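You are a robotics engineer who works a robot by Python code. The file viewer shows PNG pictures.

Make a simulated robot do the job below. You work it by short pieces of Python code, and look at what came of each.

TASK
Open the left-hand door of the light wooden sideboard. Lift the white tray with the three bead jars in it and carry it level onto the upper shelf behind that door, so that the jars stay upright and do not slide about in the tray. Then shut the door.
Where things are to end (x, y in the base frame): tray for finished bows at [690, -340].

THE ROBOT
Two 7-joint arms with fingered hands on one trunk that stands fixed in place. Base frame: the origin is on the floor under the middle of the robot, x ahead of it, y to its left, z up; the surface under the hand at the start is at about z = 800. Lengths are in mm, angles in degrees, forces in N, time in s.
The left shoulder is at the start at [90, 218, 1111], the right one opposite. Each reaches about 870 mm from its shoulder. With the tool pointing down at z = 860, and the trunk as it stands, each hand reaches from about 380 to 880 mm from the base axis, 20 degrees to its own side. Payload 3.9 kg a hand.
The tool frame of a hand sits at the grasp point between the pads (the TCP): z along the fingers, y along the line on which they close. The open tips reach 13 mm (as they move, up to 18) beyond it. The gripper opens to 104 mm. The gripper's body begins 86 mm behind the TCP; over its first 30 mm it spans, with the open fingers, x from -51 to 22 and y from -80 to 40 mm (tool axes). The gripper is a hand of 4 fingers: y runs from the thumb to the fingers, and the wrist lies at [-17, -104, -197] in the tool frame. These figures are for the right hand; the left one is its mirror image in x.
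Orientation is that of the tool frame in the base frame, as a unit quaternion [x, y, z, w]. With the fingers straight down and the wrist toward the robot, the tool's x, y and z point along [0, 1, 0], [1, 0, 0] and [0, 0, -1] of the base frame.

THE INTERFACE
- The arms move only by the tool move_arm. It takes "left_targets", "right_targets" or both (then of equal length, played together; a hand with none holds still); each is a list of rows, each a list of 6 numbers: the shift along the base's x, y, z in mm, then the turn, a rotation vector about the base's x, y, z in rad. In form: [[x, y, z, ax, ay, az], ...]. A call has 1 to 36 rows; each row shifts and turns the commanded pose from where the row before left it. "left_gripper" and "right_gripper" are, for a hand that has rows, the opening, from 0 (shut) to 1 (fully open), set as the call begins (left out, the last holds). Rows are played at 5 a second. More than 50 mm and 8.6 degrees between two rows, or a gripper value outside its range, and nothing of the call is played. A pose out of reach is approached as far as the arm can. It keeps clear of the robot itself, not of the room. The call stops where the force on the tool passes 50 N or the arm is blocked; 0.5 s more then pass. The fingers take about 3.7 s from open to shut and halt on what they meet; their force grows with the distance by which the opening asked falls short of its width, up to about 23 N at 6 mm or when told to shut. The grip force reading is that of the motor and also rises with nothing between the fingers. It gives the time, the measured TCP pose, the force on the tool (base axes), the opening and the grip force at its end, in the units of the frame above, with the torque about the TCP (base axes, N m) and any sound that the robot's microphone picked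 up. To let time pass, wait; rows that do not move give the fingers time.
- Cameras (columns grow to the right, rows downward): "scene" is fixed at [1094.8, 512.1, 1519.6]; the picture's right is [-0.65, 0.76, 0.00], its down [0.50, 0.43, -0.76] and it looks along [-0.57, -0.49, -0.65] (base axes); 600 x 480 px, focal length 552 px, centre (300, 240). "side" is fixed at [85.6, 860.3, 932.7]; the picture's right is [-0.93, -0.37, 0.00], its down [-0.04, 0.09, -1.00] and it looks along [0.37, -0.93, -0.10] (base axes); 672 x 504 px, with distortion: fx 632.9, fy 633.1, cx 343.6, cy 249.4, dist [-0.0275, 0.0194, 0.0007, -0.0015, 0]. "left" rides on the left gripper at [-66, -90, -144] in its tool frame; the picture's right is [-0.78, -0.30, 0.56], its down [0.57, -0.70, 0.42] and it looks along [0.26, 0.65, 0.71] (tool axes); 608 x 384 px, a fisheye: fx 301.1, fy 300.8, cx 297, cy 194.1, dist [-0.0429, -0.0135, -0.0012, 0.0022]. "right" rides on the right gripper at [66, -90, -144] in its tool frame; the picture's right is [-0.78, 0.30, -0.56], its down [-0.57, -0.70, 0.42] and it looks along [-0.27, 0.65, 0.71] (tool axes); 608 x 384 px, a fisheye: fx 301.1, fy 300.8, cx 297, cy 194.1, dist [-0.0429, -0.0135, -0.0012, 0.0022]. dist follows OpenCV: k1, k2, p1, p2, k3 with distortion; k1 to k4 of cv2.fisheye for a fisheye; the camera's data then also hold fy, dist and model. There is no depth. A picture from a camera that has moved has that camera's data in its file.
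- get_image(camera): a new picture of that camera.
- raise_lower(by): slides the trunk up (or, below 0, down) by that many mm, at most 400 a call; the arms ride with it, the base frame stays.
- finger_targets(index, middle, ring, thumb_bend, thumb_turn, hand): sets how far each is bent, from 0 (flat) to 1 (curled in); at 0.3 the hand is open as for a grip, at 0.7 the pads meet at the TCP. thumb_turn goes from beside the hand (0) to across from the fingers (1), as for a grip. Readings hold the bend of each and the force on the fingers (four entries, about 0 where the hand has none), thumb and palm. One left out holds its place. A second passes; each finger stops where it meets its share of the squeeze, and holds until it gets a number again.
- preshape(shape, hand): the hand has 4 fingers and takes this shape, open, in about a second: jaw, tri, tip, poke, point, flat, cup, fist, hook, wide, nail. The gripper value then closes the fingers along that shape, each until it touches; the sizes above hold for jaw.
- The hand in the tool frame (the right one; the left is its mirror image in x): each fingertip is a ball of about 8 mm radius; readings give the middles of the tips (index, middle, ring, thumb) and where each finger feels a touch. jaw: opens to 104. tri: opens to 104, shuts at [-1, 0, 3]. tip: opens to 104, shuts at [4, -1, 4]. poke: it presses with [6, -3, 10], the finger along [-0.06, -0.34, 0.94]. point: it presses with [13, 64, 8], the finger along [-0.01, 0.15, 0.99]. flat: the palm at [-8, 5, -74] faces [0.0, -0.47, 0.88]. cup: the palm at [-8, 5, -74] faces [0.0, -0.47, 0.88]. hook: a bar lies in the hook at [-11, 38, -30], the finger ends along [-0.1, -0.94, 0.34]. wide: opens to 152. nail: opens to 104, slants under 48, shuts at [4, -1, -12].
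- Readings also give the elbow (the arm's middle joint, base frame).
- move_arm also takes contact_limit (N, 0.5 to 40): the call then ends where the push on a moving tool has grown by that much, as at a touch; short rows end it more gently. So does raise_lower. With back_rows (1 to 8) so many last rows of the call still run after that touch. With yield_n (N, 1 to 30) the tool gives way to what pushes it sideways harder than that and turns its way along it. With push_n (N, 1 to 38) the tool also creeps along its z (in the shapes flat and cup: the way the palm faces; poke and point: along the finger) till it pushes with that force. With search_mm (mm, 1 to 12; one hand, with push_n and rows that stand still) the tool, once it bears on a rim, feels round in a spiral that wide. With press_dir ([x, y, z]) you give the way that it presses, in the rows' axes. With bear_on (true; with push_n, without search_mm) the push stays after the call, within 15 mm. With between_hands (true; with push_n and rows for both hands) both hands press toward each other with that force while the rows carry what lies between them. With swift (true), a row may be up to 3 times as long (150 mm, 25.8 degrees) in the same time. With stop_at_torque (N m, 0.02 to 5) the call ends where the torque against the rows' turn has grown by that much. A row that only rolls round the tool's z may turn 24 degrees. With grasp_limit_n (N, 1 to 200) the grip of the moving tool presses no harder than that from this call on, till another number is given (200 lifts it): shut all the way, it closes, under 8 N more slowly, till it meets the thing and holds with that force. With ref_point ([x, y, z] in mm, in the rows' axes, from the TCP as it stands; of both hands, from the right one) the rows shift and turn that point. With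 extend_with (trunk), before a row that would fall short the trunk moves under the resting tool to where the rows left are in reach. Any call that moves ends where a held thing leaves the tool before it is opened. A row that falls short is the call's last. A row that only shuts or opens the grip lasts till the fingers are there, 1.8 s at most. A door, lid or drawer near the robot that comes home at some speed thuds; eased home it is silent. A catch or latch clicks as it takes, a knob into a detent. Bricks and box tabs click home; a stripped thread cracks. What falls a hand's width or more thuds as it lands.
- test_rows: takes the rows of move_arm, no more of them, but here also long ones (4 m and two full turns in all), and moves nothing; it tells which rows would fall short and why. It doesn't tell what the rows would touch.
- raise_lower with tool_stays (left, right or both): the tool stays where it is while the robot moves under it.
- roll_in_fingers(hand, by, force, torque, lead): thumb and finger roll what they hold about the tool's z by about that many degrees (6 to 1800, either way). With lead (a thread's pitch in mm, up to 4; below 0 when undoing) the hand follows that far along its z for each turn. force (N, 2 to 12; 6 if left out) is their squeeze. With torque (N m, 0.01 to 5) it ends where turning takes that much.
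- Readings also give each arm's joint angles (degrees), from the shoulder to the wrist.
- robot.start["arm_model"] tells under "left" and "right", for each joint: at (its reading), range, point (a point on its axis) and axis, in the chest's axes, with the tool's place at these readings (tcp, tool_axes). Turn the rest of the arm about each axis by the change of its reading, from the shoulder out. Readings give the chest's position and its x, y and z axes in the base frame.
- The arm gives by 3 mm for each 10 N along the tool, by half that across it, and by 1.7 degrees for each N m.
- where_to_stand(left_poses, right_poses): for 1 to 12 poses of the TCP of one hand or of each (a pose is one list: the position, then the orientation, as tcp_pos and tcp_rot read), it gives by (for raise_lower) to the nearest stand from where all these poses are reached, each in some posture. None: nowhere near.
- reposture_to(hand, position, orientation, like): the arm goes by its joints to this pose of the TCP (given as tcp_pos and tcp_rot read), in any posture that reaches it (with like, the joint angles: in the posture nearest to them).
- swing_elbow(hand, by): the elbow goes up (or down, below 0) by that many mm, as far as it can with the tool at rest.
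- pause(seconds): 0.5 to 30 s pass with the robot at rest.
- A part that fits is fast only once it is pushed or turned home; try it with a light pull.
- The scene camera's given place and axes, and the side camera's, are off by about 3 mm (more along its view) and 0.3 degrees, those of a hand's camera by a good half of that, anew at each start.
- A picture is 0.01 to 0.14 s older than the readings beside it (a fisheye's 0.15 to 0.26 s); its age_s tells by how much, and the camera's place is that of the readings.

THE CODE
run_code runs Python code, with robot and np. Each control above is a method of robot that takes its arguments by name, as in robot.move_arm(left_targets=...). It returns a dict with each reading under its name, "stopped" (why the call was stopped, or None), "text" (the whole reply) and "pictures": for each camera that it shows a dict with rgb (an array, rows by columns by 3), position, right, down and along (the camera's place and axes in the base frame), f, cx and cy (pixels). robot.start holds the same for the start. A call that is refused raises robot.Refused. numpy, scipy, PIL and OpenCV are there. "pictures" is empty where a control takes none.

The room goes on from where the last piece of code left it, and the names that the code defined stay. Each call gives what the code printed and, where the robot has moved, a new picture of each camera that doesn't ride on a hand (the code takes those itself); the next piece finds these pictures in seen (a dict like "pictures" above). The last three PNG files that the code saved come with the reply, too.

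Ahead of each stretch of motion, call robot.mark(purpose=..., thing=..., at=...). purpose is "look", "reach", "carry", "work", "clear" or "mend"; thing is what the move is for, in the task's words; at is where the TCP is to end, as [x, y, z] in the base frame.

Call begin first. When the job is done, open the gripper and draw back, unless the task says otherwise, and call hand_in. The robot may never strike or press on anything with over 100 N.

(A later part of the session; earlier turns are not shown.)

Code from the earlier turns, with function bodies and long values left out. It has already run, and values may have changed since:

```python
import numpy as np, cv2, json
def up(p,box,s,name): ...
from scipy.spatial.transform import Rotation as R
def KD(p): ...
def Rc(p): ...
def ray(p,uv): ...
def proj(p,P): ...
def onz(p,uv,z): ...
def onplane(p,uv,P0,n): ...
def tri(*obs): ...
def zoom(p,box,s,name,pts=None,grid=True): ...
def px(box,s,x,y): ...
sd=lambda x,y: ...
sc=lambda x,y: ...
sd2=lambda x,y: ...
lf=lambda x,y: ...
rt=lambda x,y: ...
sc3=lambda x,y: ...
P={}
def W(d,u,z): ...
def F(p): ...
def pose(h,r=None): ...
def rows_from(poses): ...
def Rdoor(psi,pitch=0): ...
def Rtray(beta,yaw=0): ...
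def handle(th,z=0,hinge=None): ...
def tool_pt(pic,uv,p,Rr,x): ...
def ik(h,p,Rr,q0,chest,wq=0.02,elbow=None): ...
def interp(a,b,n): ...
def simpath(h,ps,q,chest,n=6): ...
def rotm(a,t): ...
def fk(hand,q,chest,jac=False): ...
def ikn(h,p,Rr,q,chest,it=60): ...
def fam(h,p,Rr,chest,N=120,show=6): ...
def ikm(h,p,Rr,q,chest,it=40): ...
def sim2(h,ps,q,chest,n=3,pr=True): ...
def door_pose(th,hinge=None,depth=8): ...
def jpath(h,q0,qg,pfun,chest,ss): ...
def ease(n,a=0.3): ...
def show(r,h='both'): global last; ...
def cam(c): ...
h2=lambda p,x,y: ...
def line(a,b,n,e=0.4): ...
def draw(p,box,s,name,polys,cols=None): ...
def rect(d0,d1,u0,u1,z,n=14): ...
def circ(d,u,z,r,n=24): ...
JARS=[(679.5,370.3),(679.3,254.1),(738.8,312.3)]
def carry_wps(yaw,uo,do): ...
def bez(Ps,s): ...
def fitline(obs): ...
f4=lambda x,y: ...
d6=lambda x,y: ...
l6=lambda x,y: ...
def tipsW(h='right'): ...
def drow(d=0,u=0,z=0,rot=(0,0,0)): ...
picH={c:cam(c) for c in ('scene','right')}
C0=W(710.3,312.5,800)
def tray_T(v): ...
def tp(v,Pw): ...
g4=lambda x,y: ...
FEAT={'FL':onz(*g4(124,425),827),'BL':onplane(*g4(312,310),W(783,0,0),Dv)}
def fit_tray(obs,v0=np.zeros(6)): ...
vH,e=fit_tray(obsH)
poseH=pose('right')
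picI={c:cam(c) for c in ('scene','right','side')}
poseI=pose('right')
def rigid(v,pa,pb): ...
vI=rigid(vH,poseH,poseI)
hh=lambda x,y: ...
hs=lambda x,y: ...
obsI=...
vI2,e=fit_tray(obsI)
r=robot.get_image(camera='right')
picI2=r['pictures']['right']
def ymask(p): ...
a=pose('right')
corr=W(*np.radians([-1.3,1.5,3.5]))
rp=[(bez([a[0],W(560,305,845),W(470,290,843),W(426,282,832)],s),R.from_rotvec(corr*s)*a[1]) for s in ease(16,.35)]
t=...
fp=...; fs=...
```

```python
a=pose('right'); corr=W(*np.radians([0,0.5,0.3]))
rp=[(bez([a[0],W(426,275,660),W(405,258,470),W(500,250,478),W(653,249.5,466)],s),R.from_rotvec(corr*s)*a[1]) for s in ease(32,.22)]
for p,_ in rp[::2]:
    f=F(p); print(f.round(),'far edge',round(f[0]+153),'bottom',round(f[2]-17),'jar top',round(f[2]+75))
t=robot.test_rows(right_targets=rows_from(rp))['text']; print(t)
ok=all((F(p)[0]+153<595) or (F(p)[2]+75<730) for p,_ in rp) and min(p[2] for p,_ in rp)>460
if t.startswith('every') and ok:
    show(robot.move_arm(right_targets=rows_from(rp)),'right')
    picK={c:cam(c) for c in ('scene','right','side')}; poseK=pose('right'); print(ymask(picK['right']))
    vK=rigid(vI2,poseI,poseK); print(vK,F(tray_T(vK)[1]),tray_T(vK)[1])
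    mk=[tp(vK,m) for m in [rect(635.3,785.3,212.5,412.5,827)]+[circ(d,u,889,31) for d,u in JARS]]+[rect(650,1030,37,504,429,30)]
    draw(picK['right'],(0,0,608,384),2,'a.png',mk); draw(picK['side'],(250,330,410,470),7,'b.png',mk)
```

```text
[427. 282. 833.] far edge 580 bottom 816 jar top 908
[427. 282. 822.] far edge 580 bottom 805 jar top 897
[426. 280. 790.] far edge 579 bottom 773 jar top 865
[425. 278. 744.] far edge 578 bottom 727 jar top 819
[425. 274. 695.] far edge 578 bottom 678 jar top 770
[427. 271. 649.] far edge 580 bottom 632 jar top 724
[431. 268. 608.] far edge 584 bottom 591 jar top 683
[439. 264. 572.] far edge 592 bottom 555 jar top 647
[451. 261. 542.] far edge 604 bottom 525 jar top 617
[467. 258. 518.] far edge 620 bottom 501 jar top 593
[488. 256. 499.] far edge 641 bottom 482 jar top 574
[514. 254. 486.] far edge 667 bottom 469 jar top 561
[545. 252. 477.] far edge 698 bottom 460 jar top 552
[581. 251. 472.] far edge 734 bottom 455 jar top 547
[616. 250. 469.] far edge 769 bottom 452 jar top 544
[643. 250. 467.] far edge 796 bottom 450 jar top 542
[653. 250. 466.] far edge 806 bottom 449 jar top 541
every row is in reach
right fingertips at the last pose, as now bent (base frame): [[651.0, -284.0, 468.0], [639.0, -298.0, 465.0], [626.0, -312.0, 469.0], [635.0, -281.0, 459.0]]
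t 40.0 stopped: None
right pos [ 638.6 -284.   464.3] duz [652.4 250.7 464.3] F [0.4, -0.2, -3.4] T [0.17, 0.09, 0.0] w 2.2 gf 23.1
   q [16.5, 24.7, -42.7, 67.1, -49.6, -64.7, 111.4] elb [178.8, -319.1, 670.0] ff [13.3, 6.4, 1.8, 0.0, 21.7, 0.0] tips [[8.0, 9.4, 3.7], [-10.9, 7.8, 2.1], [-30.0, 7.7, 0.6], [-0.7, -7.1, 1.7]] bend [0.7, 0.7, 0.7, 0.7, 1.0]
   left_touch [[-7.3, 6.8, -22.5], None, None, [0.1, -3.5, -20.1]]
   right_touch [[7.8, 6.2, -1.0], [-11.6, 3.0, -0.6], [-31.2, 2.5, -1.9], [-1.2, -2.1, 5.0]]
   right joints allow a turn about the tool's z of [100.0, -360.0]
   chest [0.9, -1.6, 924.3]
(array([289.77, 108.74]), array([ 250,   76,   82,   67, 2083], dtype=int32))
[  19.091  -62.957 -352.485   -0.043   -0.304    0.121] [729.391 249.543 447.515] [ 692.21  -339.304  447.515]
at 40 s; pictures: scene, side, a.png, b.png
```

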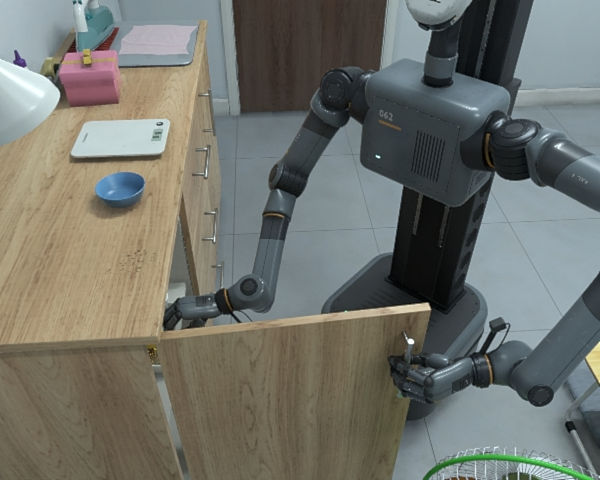

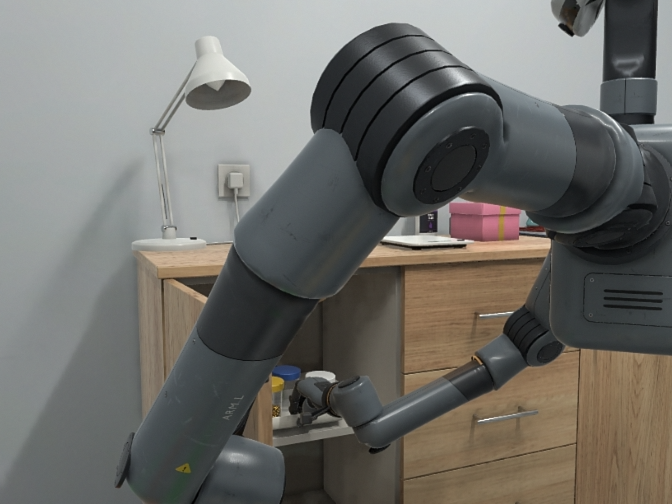

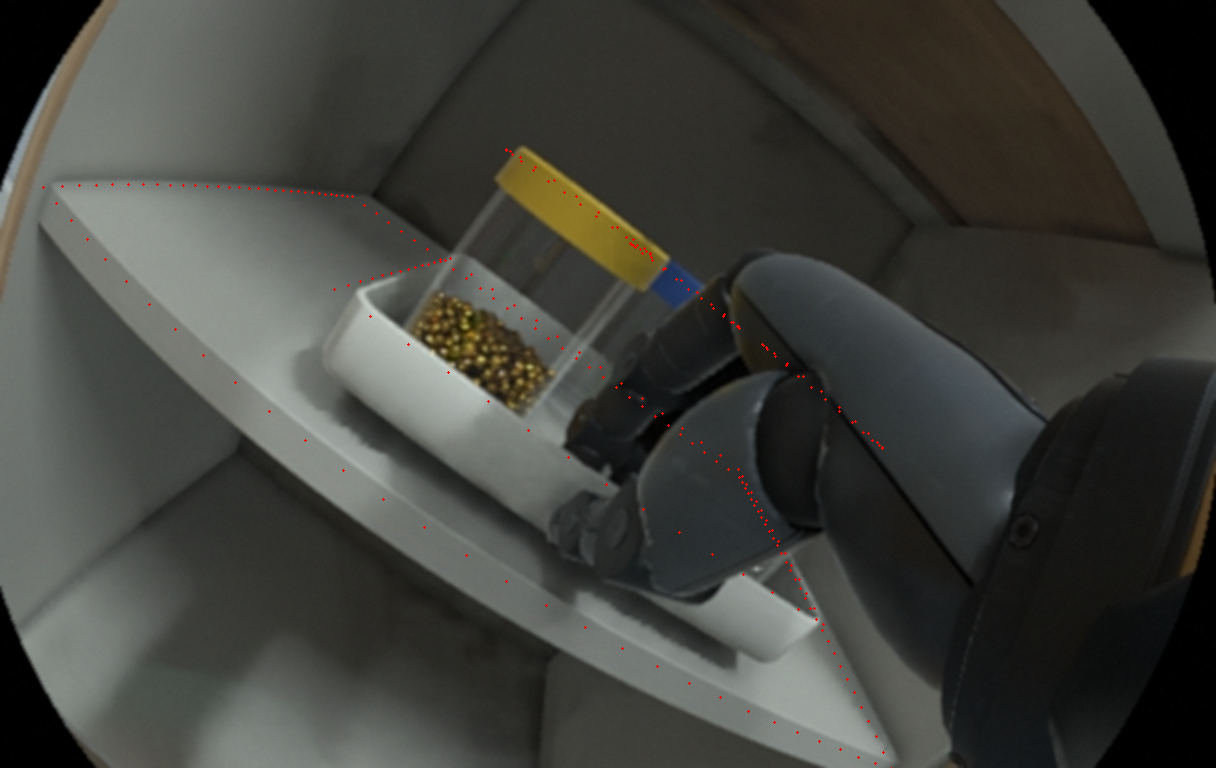

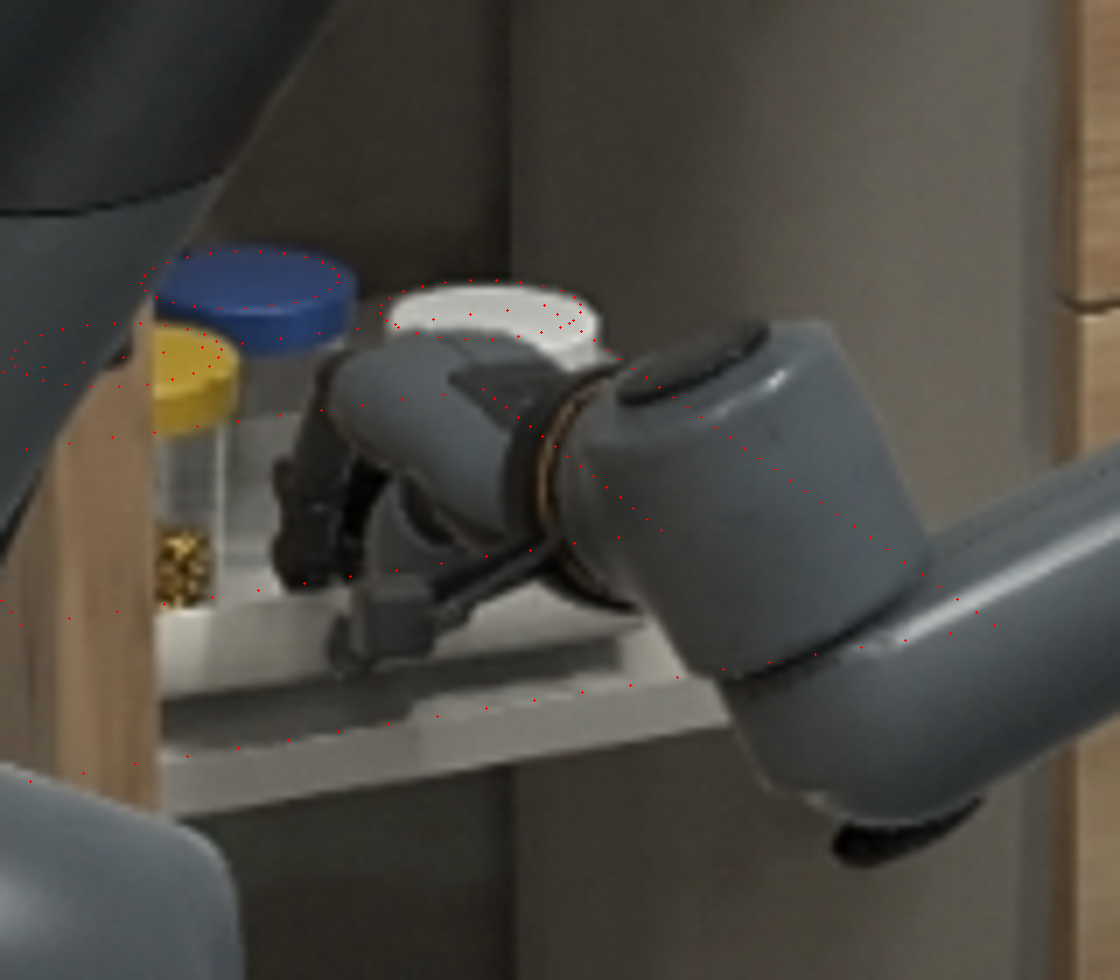

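```python
k2=lambda x,y:h2(picK['right'],x,y)
obsK=dict(FL=k2(362,292),BL=k2(460,256),yTL=k2(520,147),yBL=k2(495,180),yTR=k2(669,261),yBR=k2(644,291))
vK2,e=fit_tray(obsK,vK); print(vK2,e,tray_T(vK2)[1])
c=np.clip(-vK2[3:],-2,2)
rows=[drow(.5,-.7,-2.5,c/3),drow(.5,-.7,-3,c/3),drow(.5,-.6,-3,c/3),drow(z=-2.5),drow(z=-2)]+[drow(z=-1)]*9
show(robot.move_arm(right_targets=rows,contact_limit=2.5),'right'); print(tipsW())
picL={c:cam(c) for c in ('right','side')}; poseL=pose('right')
zoom(picL['right'],(130,50,430,350),4,'a.png'); zoom(picL['side'],(250,330,410,470),7,'b.png')
```

```text
[  17.839  -64.129 -350.489    0.882   -1.329    0.773] 1.1601300674050776 [ 690.497 -339.248  449.511]
t 42.0 stopped: stopped in row 8 (right hand): the force on the tool changed by as much as was asked; the commanded pose now lies on the row's line, as far along as the tool got
right pos [ 638.  -286.4  452.3] duz [653.6 248.6 452.3] F [0.1, 0.0, -1.9] T [0.13, 0.14, 0.02] w 2.2 gf 23.4
   q [17.1, 23.5, -42.8, 64.3, -49.1, -64.1, 111.7] elb [182.5, -315.1, 669.4] ff [13.1, 7.1, 2.0, 0.0, 22.3, 0.0] tips [[8.0, 9.4, 3.7], [-10.9, 7.8, 2.1], [-30.0, 7.7, 0.6], [-0.7, -7.1, 1.7]] bend [0.7, 0.7, 0.7, 0.7, 1.0]
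   left_touch [[-8.6, 6.8, -21.6], None, None, [-0.5, -4.4, -20.1]]
   right_touch [[7.4, 6.3, -1.3], [-11.5, 2.5, 0.2], [-30.3, 2.5, -2.8], [-0.9, -2.2, 4.9]]
   right joints allow a turn about the tool's z of [90.0, -360.0]
   stopped in row 8 (right hand) the force on the tool changed by as much as was asked; the commanded pose now lies on the row's line, as far along as the tool got
   chest [0.7, -1.4, 924.3]
[[662.7 257.4 454.8]
 [662.2 238.4 454.8]
 [663.1 219.3 455.6]
 [648.9 247.6 446.8]]
at 42 s; pictures: scene, side, a.png, b.png
```

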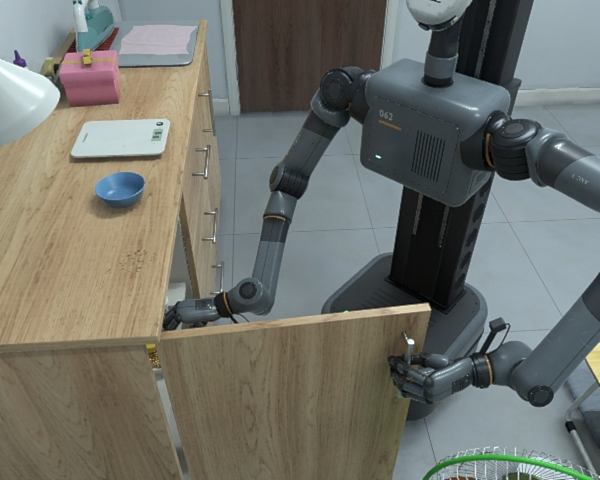

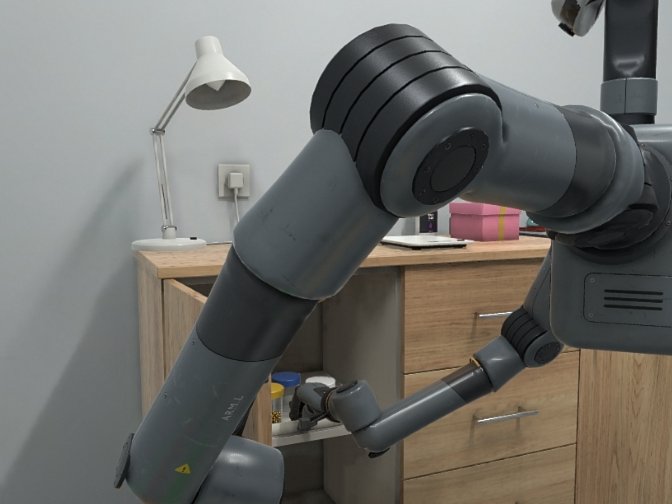

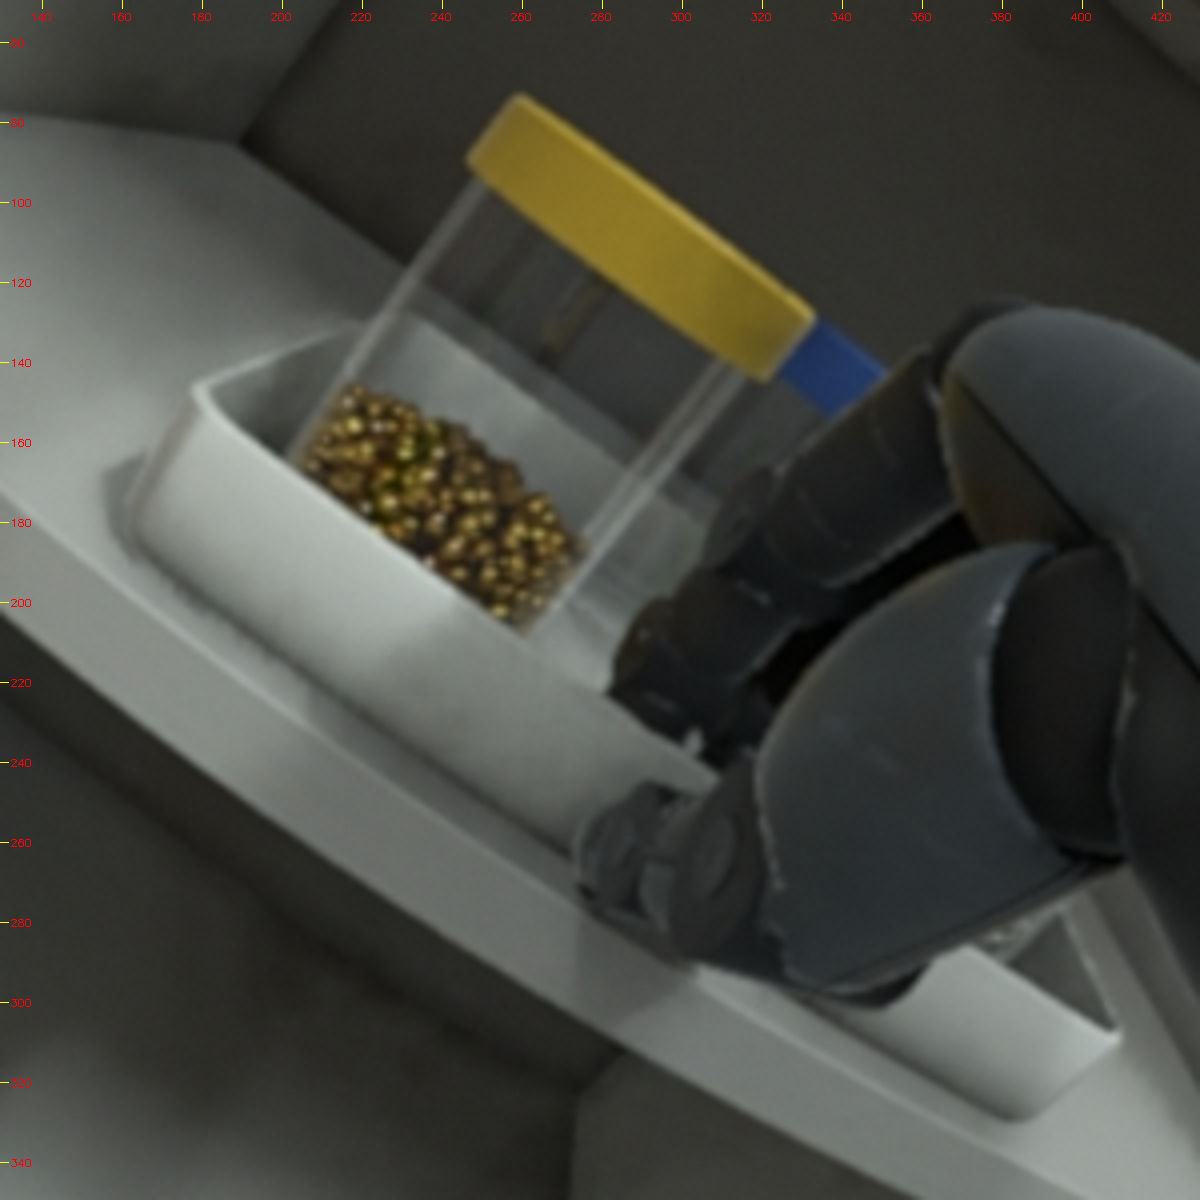

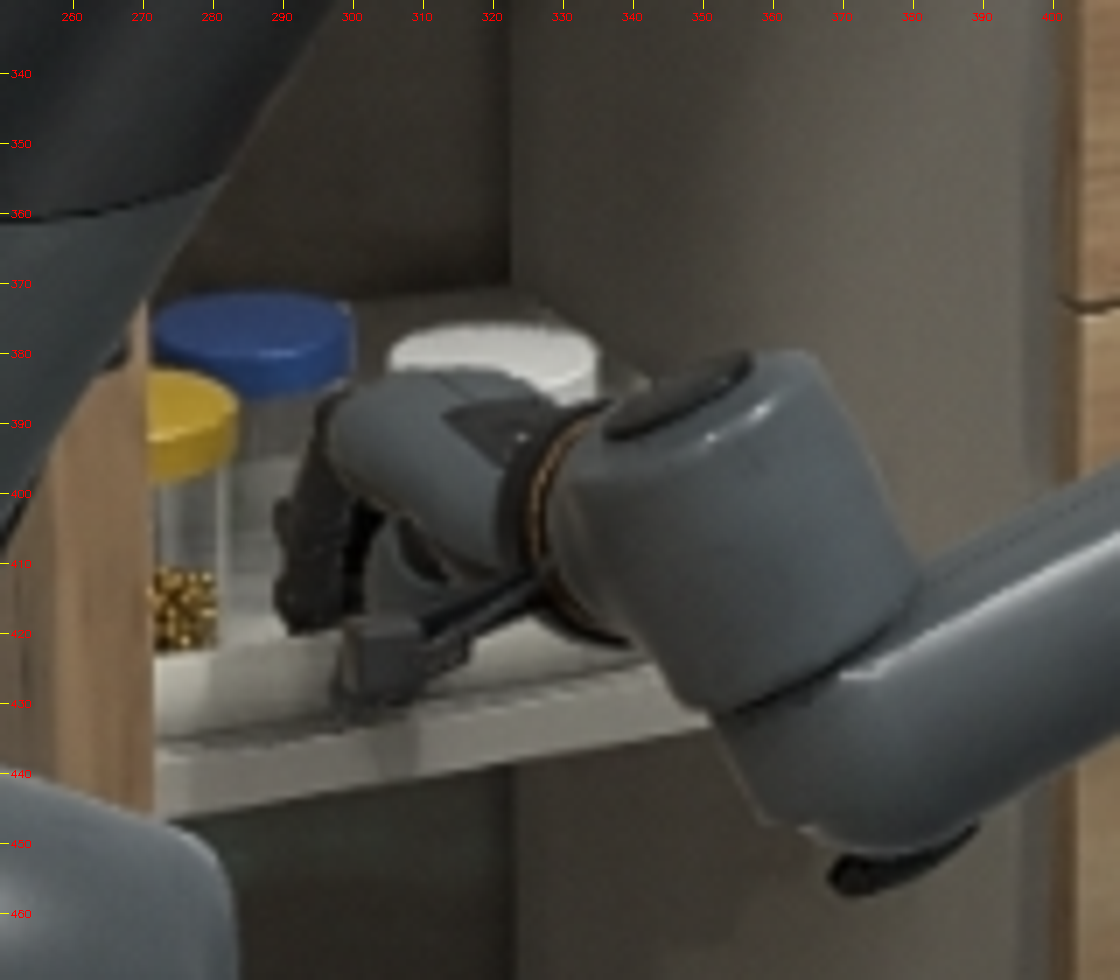

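```python
robot.mark(purpose='clear',thing='white tray with the three bead jars',at=[float(v) for v in W(470,-40,860)])
show(robot.move_arm(right_targets=[drow(z=-.7),drow(),drow(),drow()],right_gripper=0.17),'right'); print(tipsW())
picM={c:cam(c) for c in ('right','side')}
zoom(picM['right'],(130,50,430,350),4,'a.png')
```

```text
t 44.3 stopped: None
right pos [ 638.1 -285.2  449.4] duz [652.9 249.5 449.4] F [-0.4, -0.4, -1.1] T [0.03, 0.02, 0.0] w 18.7 gf 0.0
   q [17.2, 23.4, -42.9, 63.8, -49.2, -64.0, 112.0] elb [183.8, -311.5, 669.6] ff [0.1, 0.0, 0.0, 0.0, 0.4, 0.0] tips [[7.9, 16.4, 3.8], [-10.9, 16.0, 4.8], [-31.2, 17.0, 1.1], [0.3, -18.1, 3.0]] bend [0.64, 0.63, 0.63, 0.63, 1.0]
   left_mean force [0.93, -0.97, 0.74]
   left_touch [[-8.0, 6.6, -22.4], None, None, [0.9, -4.9, -20.1]]
   right_mean force [0.04, 0.15, 0.05]
   right_touch [None, None, None, [-1.0, -13.3, 9.1]]
   right joints allow a turn about the tool's z of [90.0, -360.0]
   chest [0.5, -1.2, 924.3]
[[667.7 258.7 455.8]
 [669.7 240.1 454.4]
 [670.3 219.7 457.6]
 [639.7 248.9 436.6]]
at 44 s; pictures: scene, side, a.png
```

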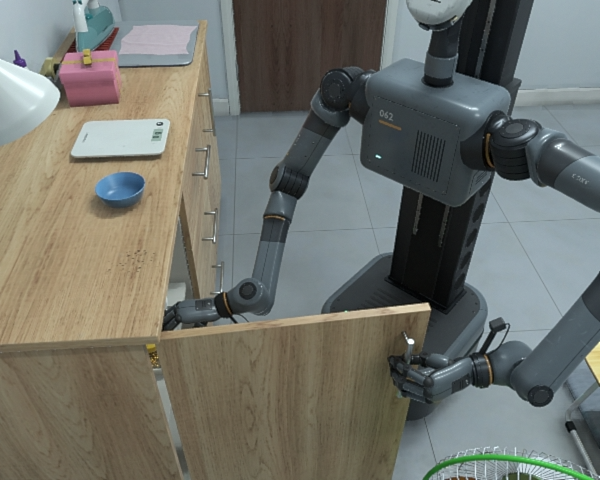

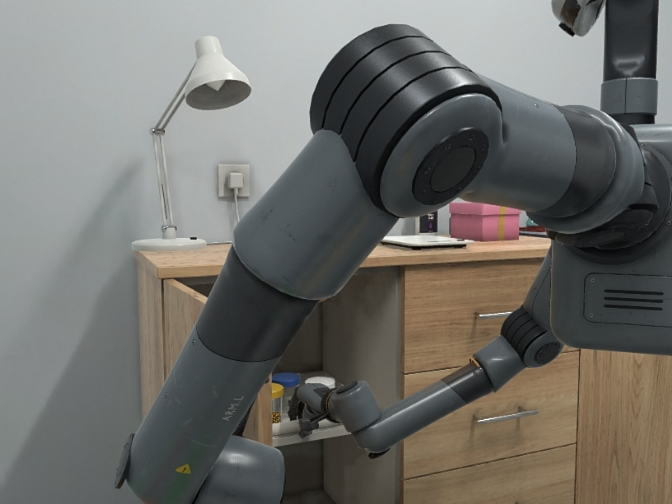

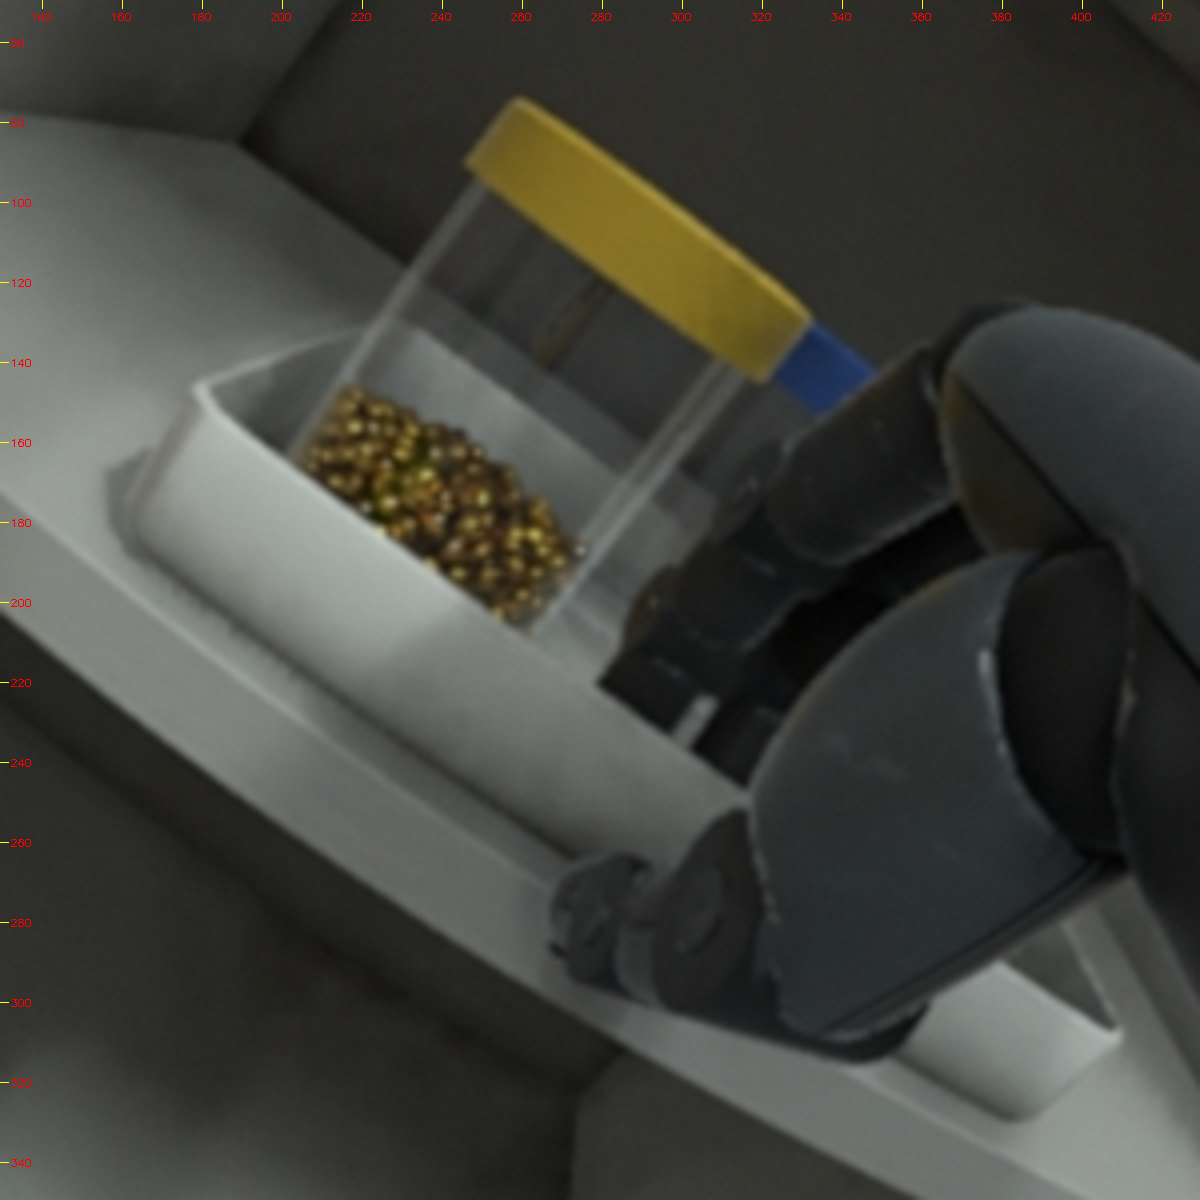

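```python
rows=[drow(-.5,0,4),drow(-.5,.5,9),drow(-1.5,.5,10),drow(-6,0,8),drow(-15,0,5),drow(-24,-1,4),drow(-30,-5,3),drow(-28,-10,2),drow(-20,-12,2),drow(-8,-7,1)]
show(robot.move_arm(right_targets=rows),'right')
picN={c:cam(c) for c in ('right','side')}
m4=lambda x,y:(picM['right'],px((130,50),4,x,y))
vM,e=fit_tray(dict(FL=m4(203,389),BL=m4(392,318),yTL=m4(519,99),yBL=m4(466,163),yTR=m4(812,318),yBR=m4(762,382)),vK); print(vM,e,tray_T(vM)[1])
mk=[tp(vM,m) for m in [rect(635.3,785.3,212.5,412.5,827)]+[circ(d,u,889,31) for d,u in JARS]]
draw(picN['right'],(100,40,400,280),4,'a.png',mk); draw(picN['side'],(250,330,410,470),7,'b.png',mk)
```

```text
t 46.6 stopped: None
right pos [ 520.3 -216.5  498.8] duz [521.  214.8 498.8] F [0.1, 0.9, -0.1] T [-0.01, -0.02, 0.01] w 18.7 gf 0.1
   q [1.0, 24.7, -46.4, 93.2, -55.6, -80.2, 102.8] elb [100.2, -324.3, 651.3] ff [0.0, 0.0, 0.0, 0.1, 0.0, 0.1] tips [[7.9, 16.4, 3.8], [-10.9, 16.0, 4.8], [-31.2, 17.0, 1.1], [0.3, -18.1, 3.0]] bend [0.64, 0.63, 0.63, 0.63, 1.0]
   left_touch [[-7.4, 6.8, -22.3], None, None, [0.3, -3.8, -19.6]]
   right joints allow a turn about the tool's z of [80.0, -340.0]
   chest [0.4, -1.2, 924.6]
[  19.789  -65.792 -367.753   -0.273    0.518    0.786] 1.0944395506028286 [ 690.7   -341.802  432.247]
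at 47 s; pictures: scene, side, a.png, b.png
```

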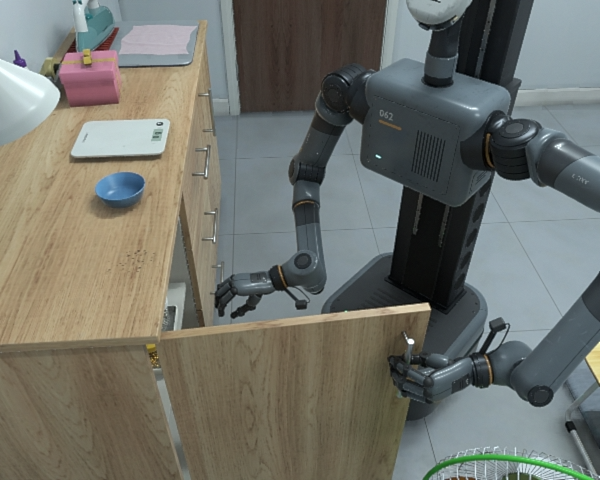

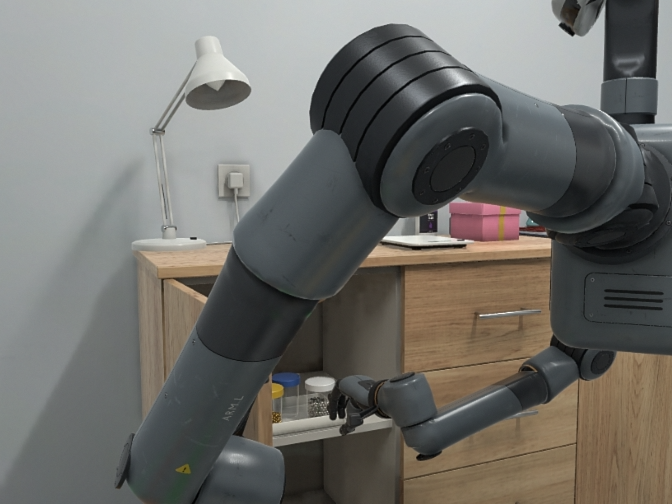

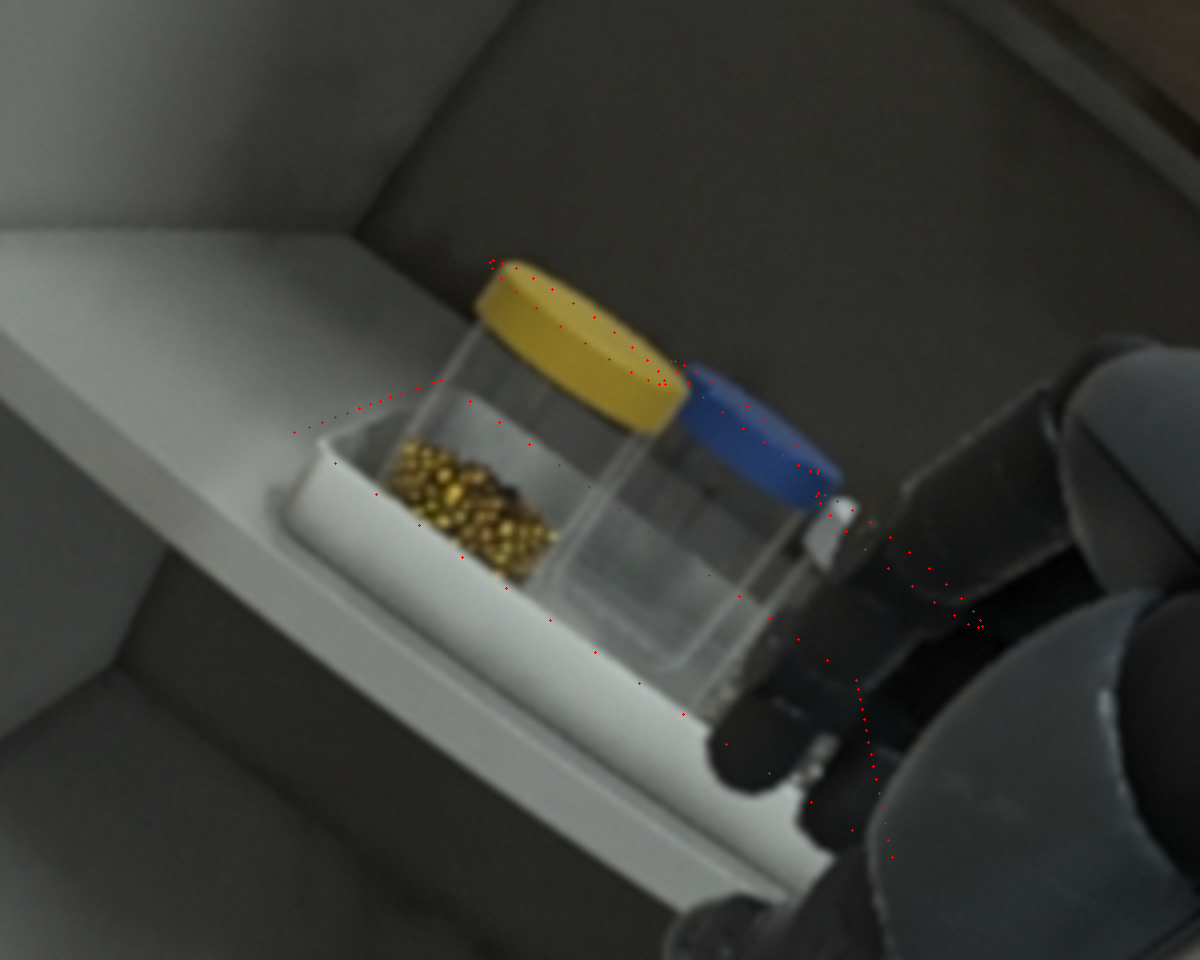

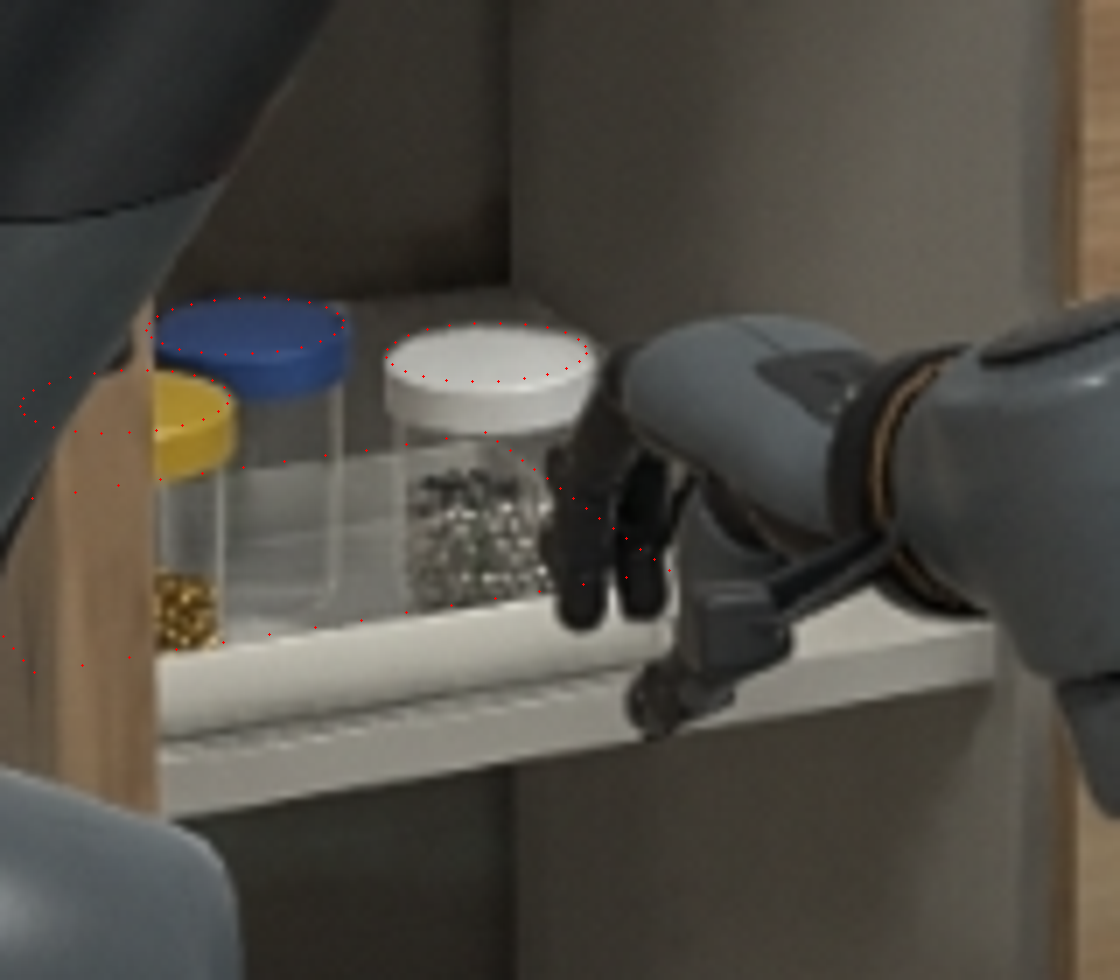

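```python
robot.mark(purpose='work',thing='left-hand door',at=[float(v) for v in door_pose(0,depth=21)[0]])
N=30
lp=[door_pose(85+(3-85)*s,depth=21) for s in ease(N,.35)]; lp[0]=pose('left')
a=pose('right'); park=W(465,-170,505)
rp=[(bez([a[0],W(470,120,505),park],s),a[1]) for s in ease(16,.3)]; rp+=[rp[-1]]*(len(lp)-len(rp))
print(np.round(rows_from(lp)[0],2))
t=robot.test_rows(right_targets=rows_from(rp),left_targets=rows_from(lp))['text']; print(t)
if t.startswith('every'):
    r=show(robot.move_arm(right_targets=rows_from(rp),left_targets=rows_from(lp),right_gripper=1.0))
    print(lp[-1][0])
    picO={c:cam(c) for c in ('left','right','scene')}
    zoom(picO['left'],(0,0,608,384),2,'a.png');zoom(picO['right'],(0,0,608,384),2,'b.png');zoom(picO['scene'],(130,150,300,370),5,'c.png')
```

```text
[-5.   -1.13  1.25  0.    0.    0.01]
every row is in reach
left fingertips at the last pose, as now bent (base frame): [[459.0, -360.0, 675.0], [456.0, -357.0, 658.0], [455.0, -348.0, 640.0], [451.0, -359.0, 668.0]]
right fingertips at the last pose, as now bent (base frame): [[225.0, -453.0, 511.0], [213.0, -467.0, 511.0], [199.0, -482.0, 514.0], [199.0, -440.0, 493.0]]
t 52.8 stopped: None
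left pos [ 457.6 -359.1  669.2] duz [577.5  69.7 669.2] F [4.8, -6.2, 0.7] T [0.03, 0.12, 0.0] w 0.0 gf 22.9
   q [67.2, -8.3, -103.2, 70.2, -22.2, -70.1, -160.8] elb [313.4, 105.5, 794.9] ff [8.8, 0.1, 0.0, 0.0, 9.6, 0.0] tips [[-7.4, 3.1, 4.4], [11.2, 1.2, 2.2], [29.2, 1.0, -1.1], [1.0, -3.6, 1.1]] bend [0.7, 0.72, 0.72, 0.72, 1.0]
right pos [ 208.1 -449.8  504.3] duz [ 465.2 -170.9  504.3] F [0.8, 0.2, -0.2] T [0.01, 0.01, -0.04] w 95.1 gf 0.1
   q [-57.1, 74.7, -32.7, 115.4, -68.7, -76.1, 153.1] elb [-75.5, -475.9, 894.7] ff [0.0, 0.0, 0.1, 0.1, 0.0, 0.1] tips [[11.5, 58.7, 3.4], [-10.7, 60.9, 4.1], [-36.0, 59.7, -0.3], [-0.2, -60.0, 1.0]] bend [0.31, 0.3, 0.3, 0.34, 0.98]
   left_touch [[-7.2, 3.5, -23.0], None, None, [1.6, -7.9, -20.7]]
   left joints allow a turn about the tool's z of [60.0, -130.0]
   right joints allow a turn about the tool's z of [150.0, -170.0]
   chest [0.8, -1.9, 924.5]
[ 454.922 -357.125  668.353]
at 53 s; pictures: scene, side, a.png, b.png, c.png
```

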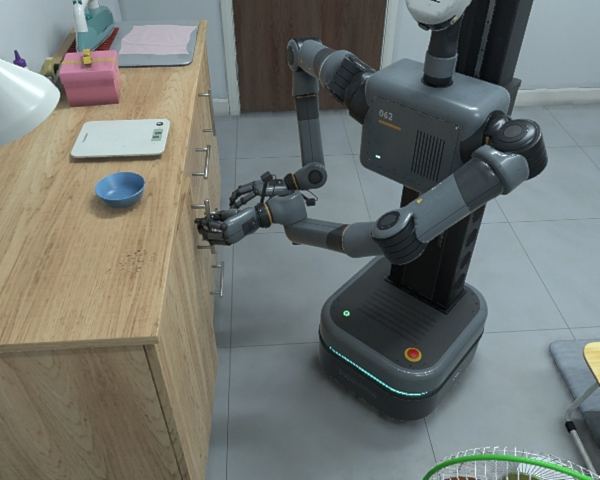

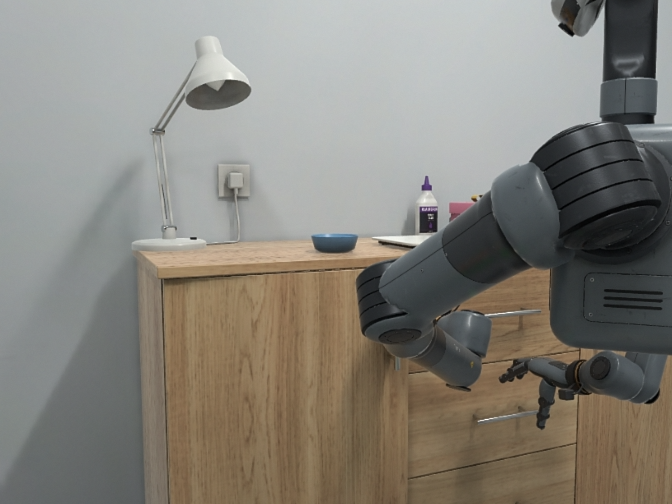

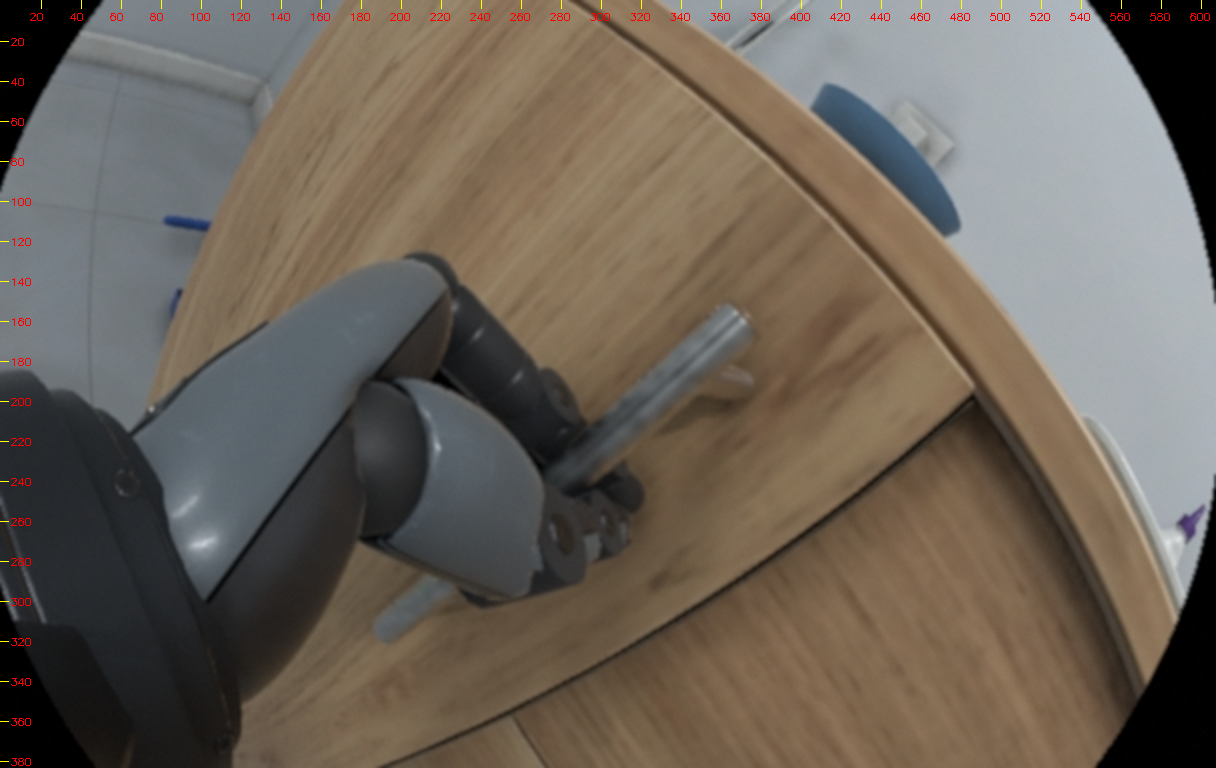

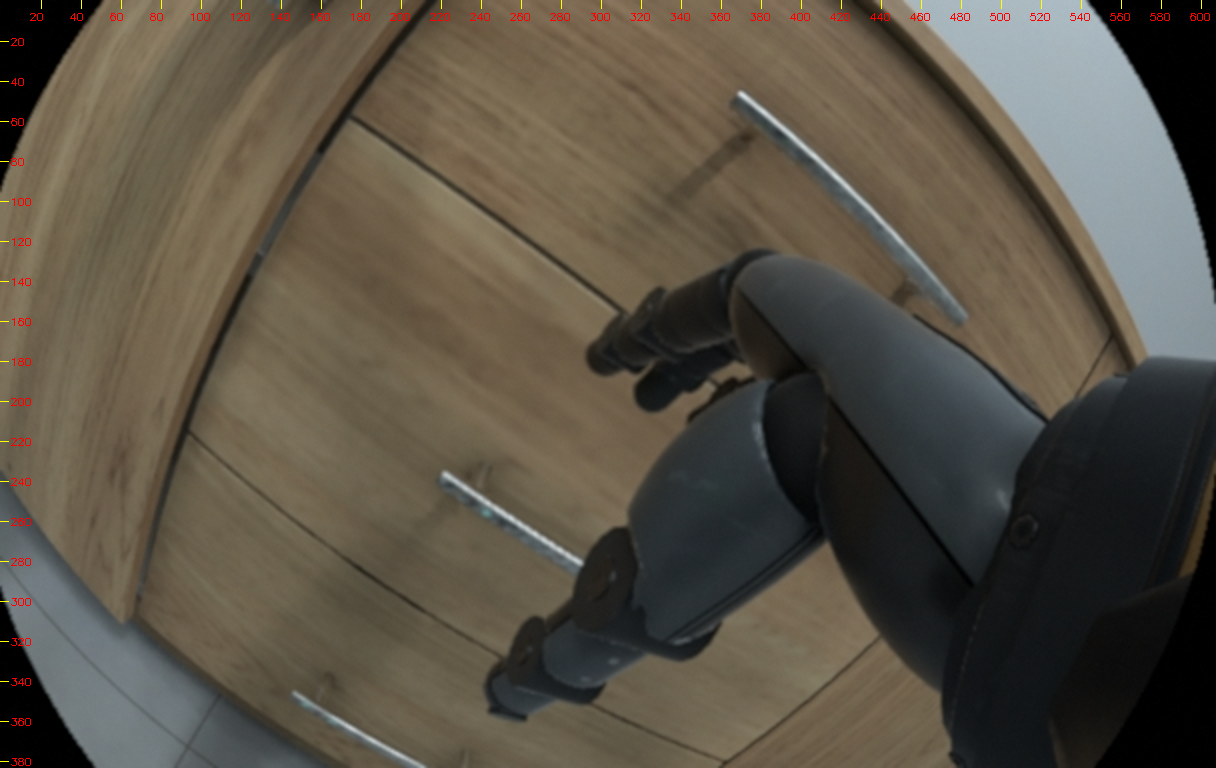

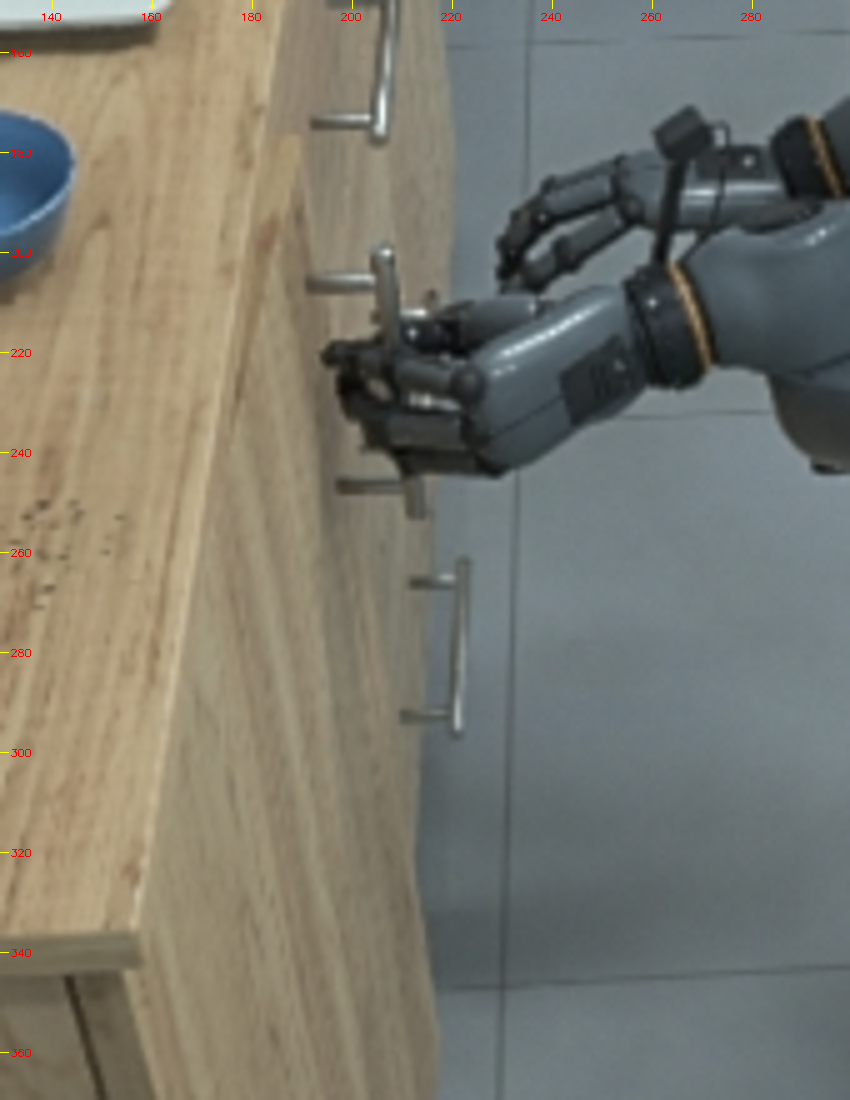

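```python
ps=[door_pose(3-2.85*s,depth=21) for s in ease(7,.4)]
r=show(robot.move_arm(left_targets=rows_from(ps)),'left')
picP={c:cam(c) for c in ('left','right','scene')}
zoom(picP['right'],(0,0,304,384),3,'b.png');zoom(picP['scene'],(130,150,300,370),5,'c.png',pts=[P['htop'],P['hbot'],P['post1'],P['post2']])
```

```text
t 56.7 stopped: None
left pos [ 468.3 -375.2  668.3] duz [596.4  65.8 668.3] F [3.1, -2.8, 0.3] T [0.02, 0.06, 0.01] w 0.0 gf 23.1
   q [67.6, -12.4, -102.7, 63.2, -20.7, -68.2, -160.4] elb [304.8, 88.9, 793.5] ff [8.0, 0.0, 0.0, 0.0, 8.8, 0.1] tips [[-7.4, 3.1, 4.4], [11.2, 1.2, 2.2], [29.7, -0.5, -2.6], [1.0, -3.6, 1.1]] bend [0.7, 0.72, 0.73, 0.72, 1.0]
   left_touch [[-8.4, 3.6, -22.8], None, None, [0.7, -7.5, -21.7]]
   left joints allow a turn about the tool's z of [30.0, -100.0]
   heard click
   chest [0.5, -1.6, 924.5]
at 57 s; pictures: scene, side, b.png, c.png
```

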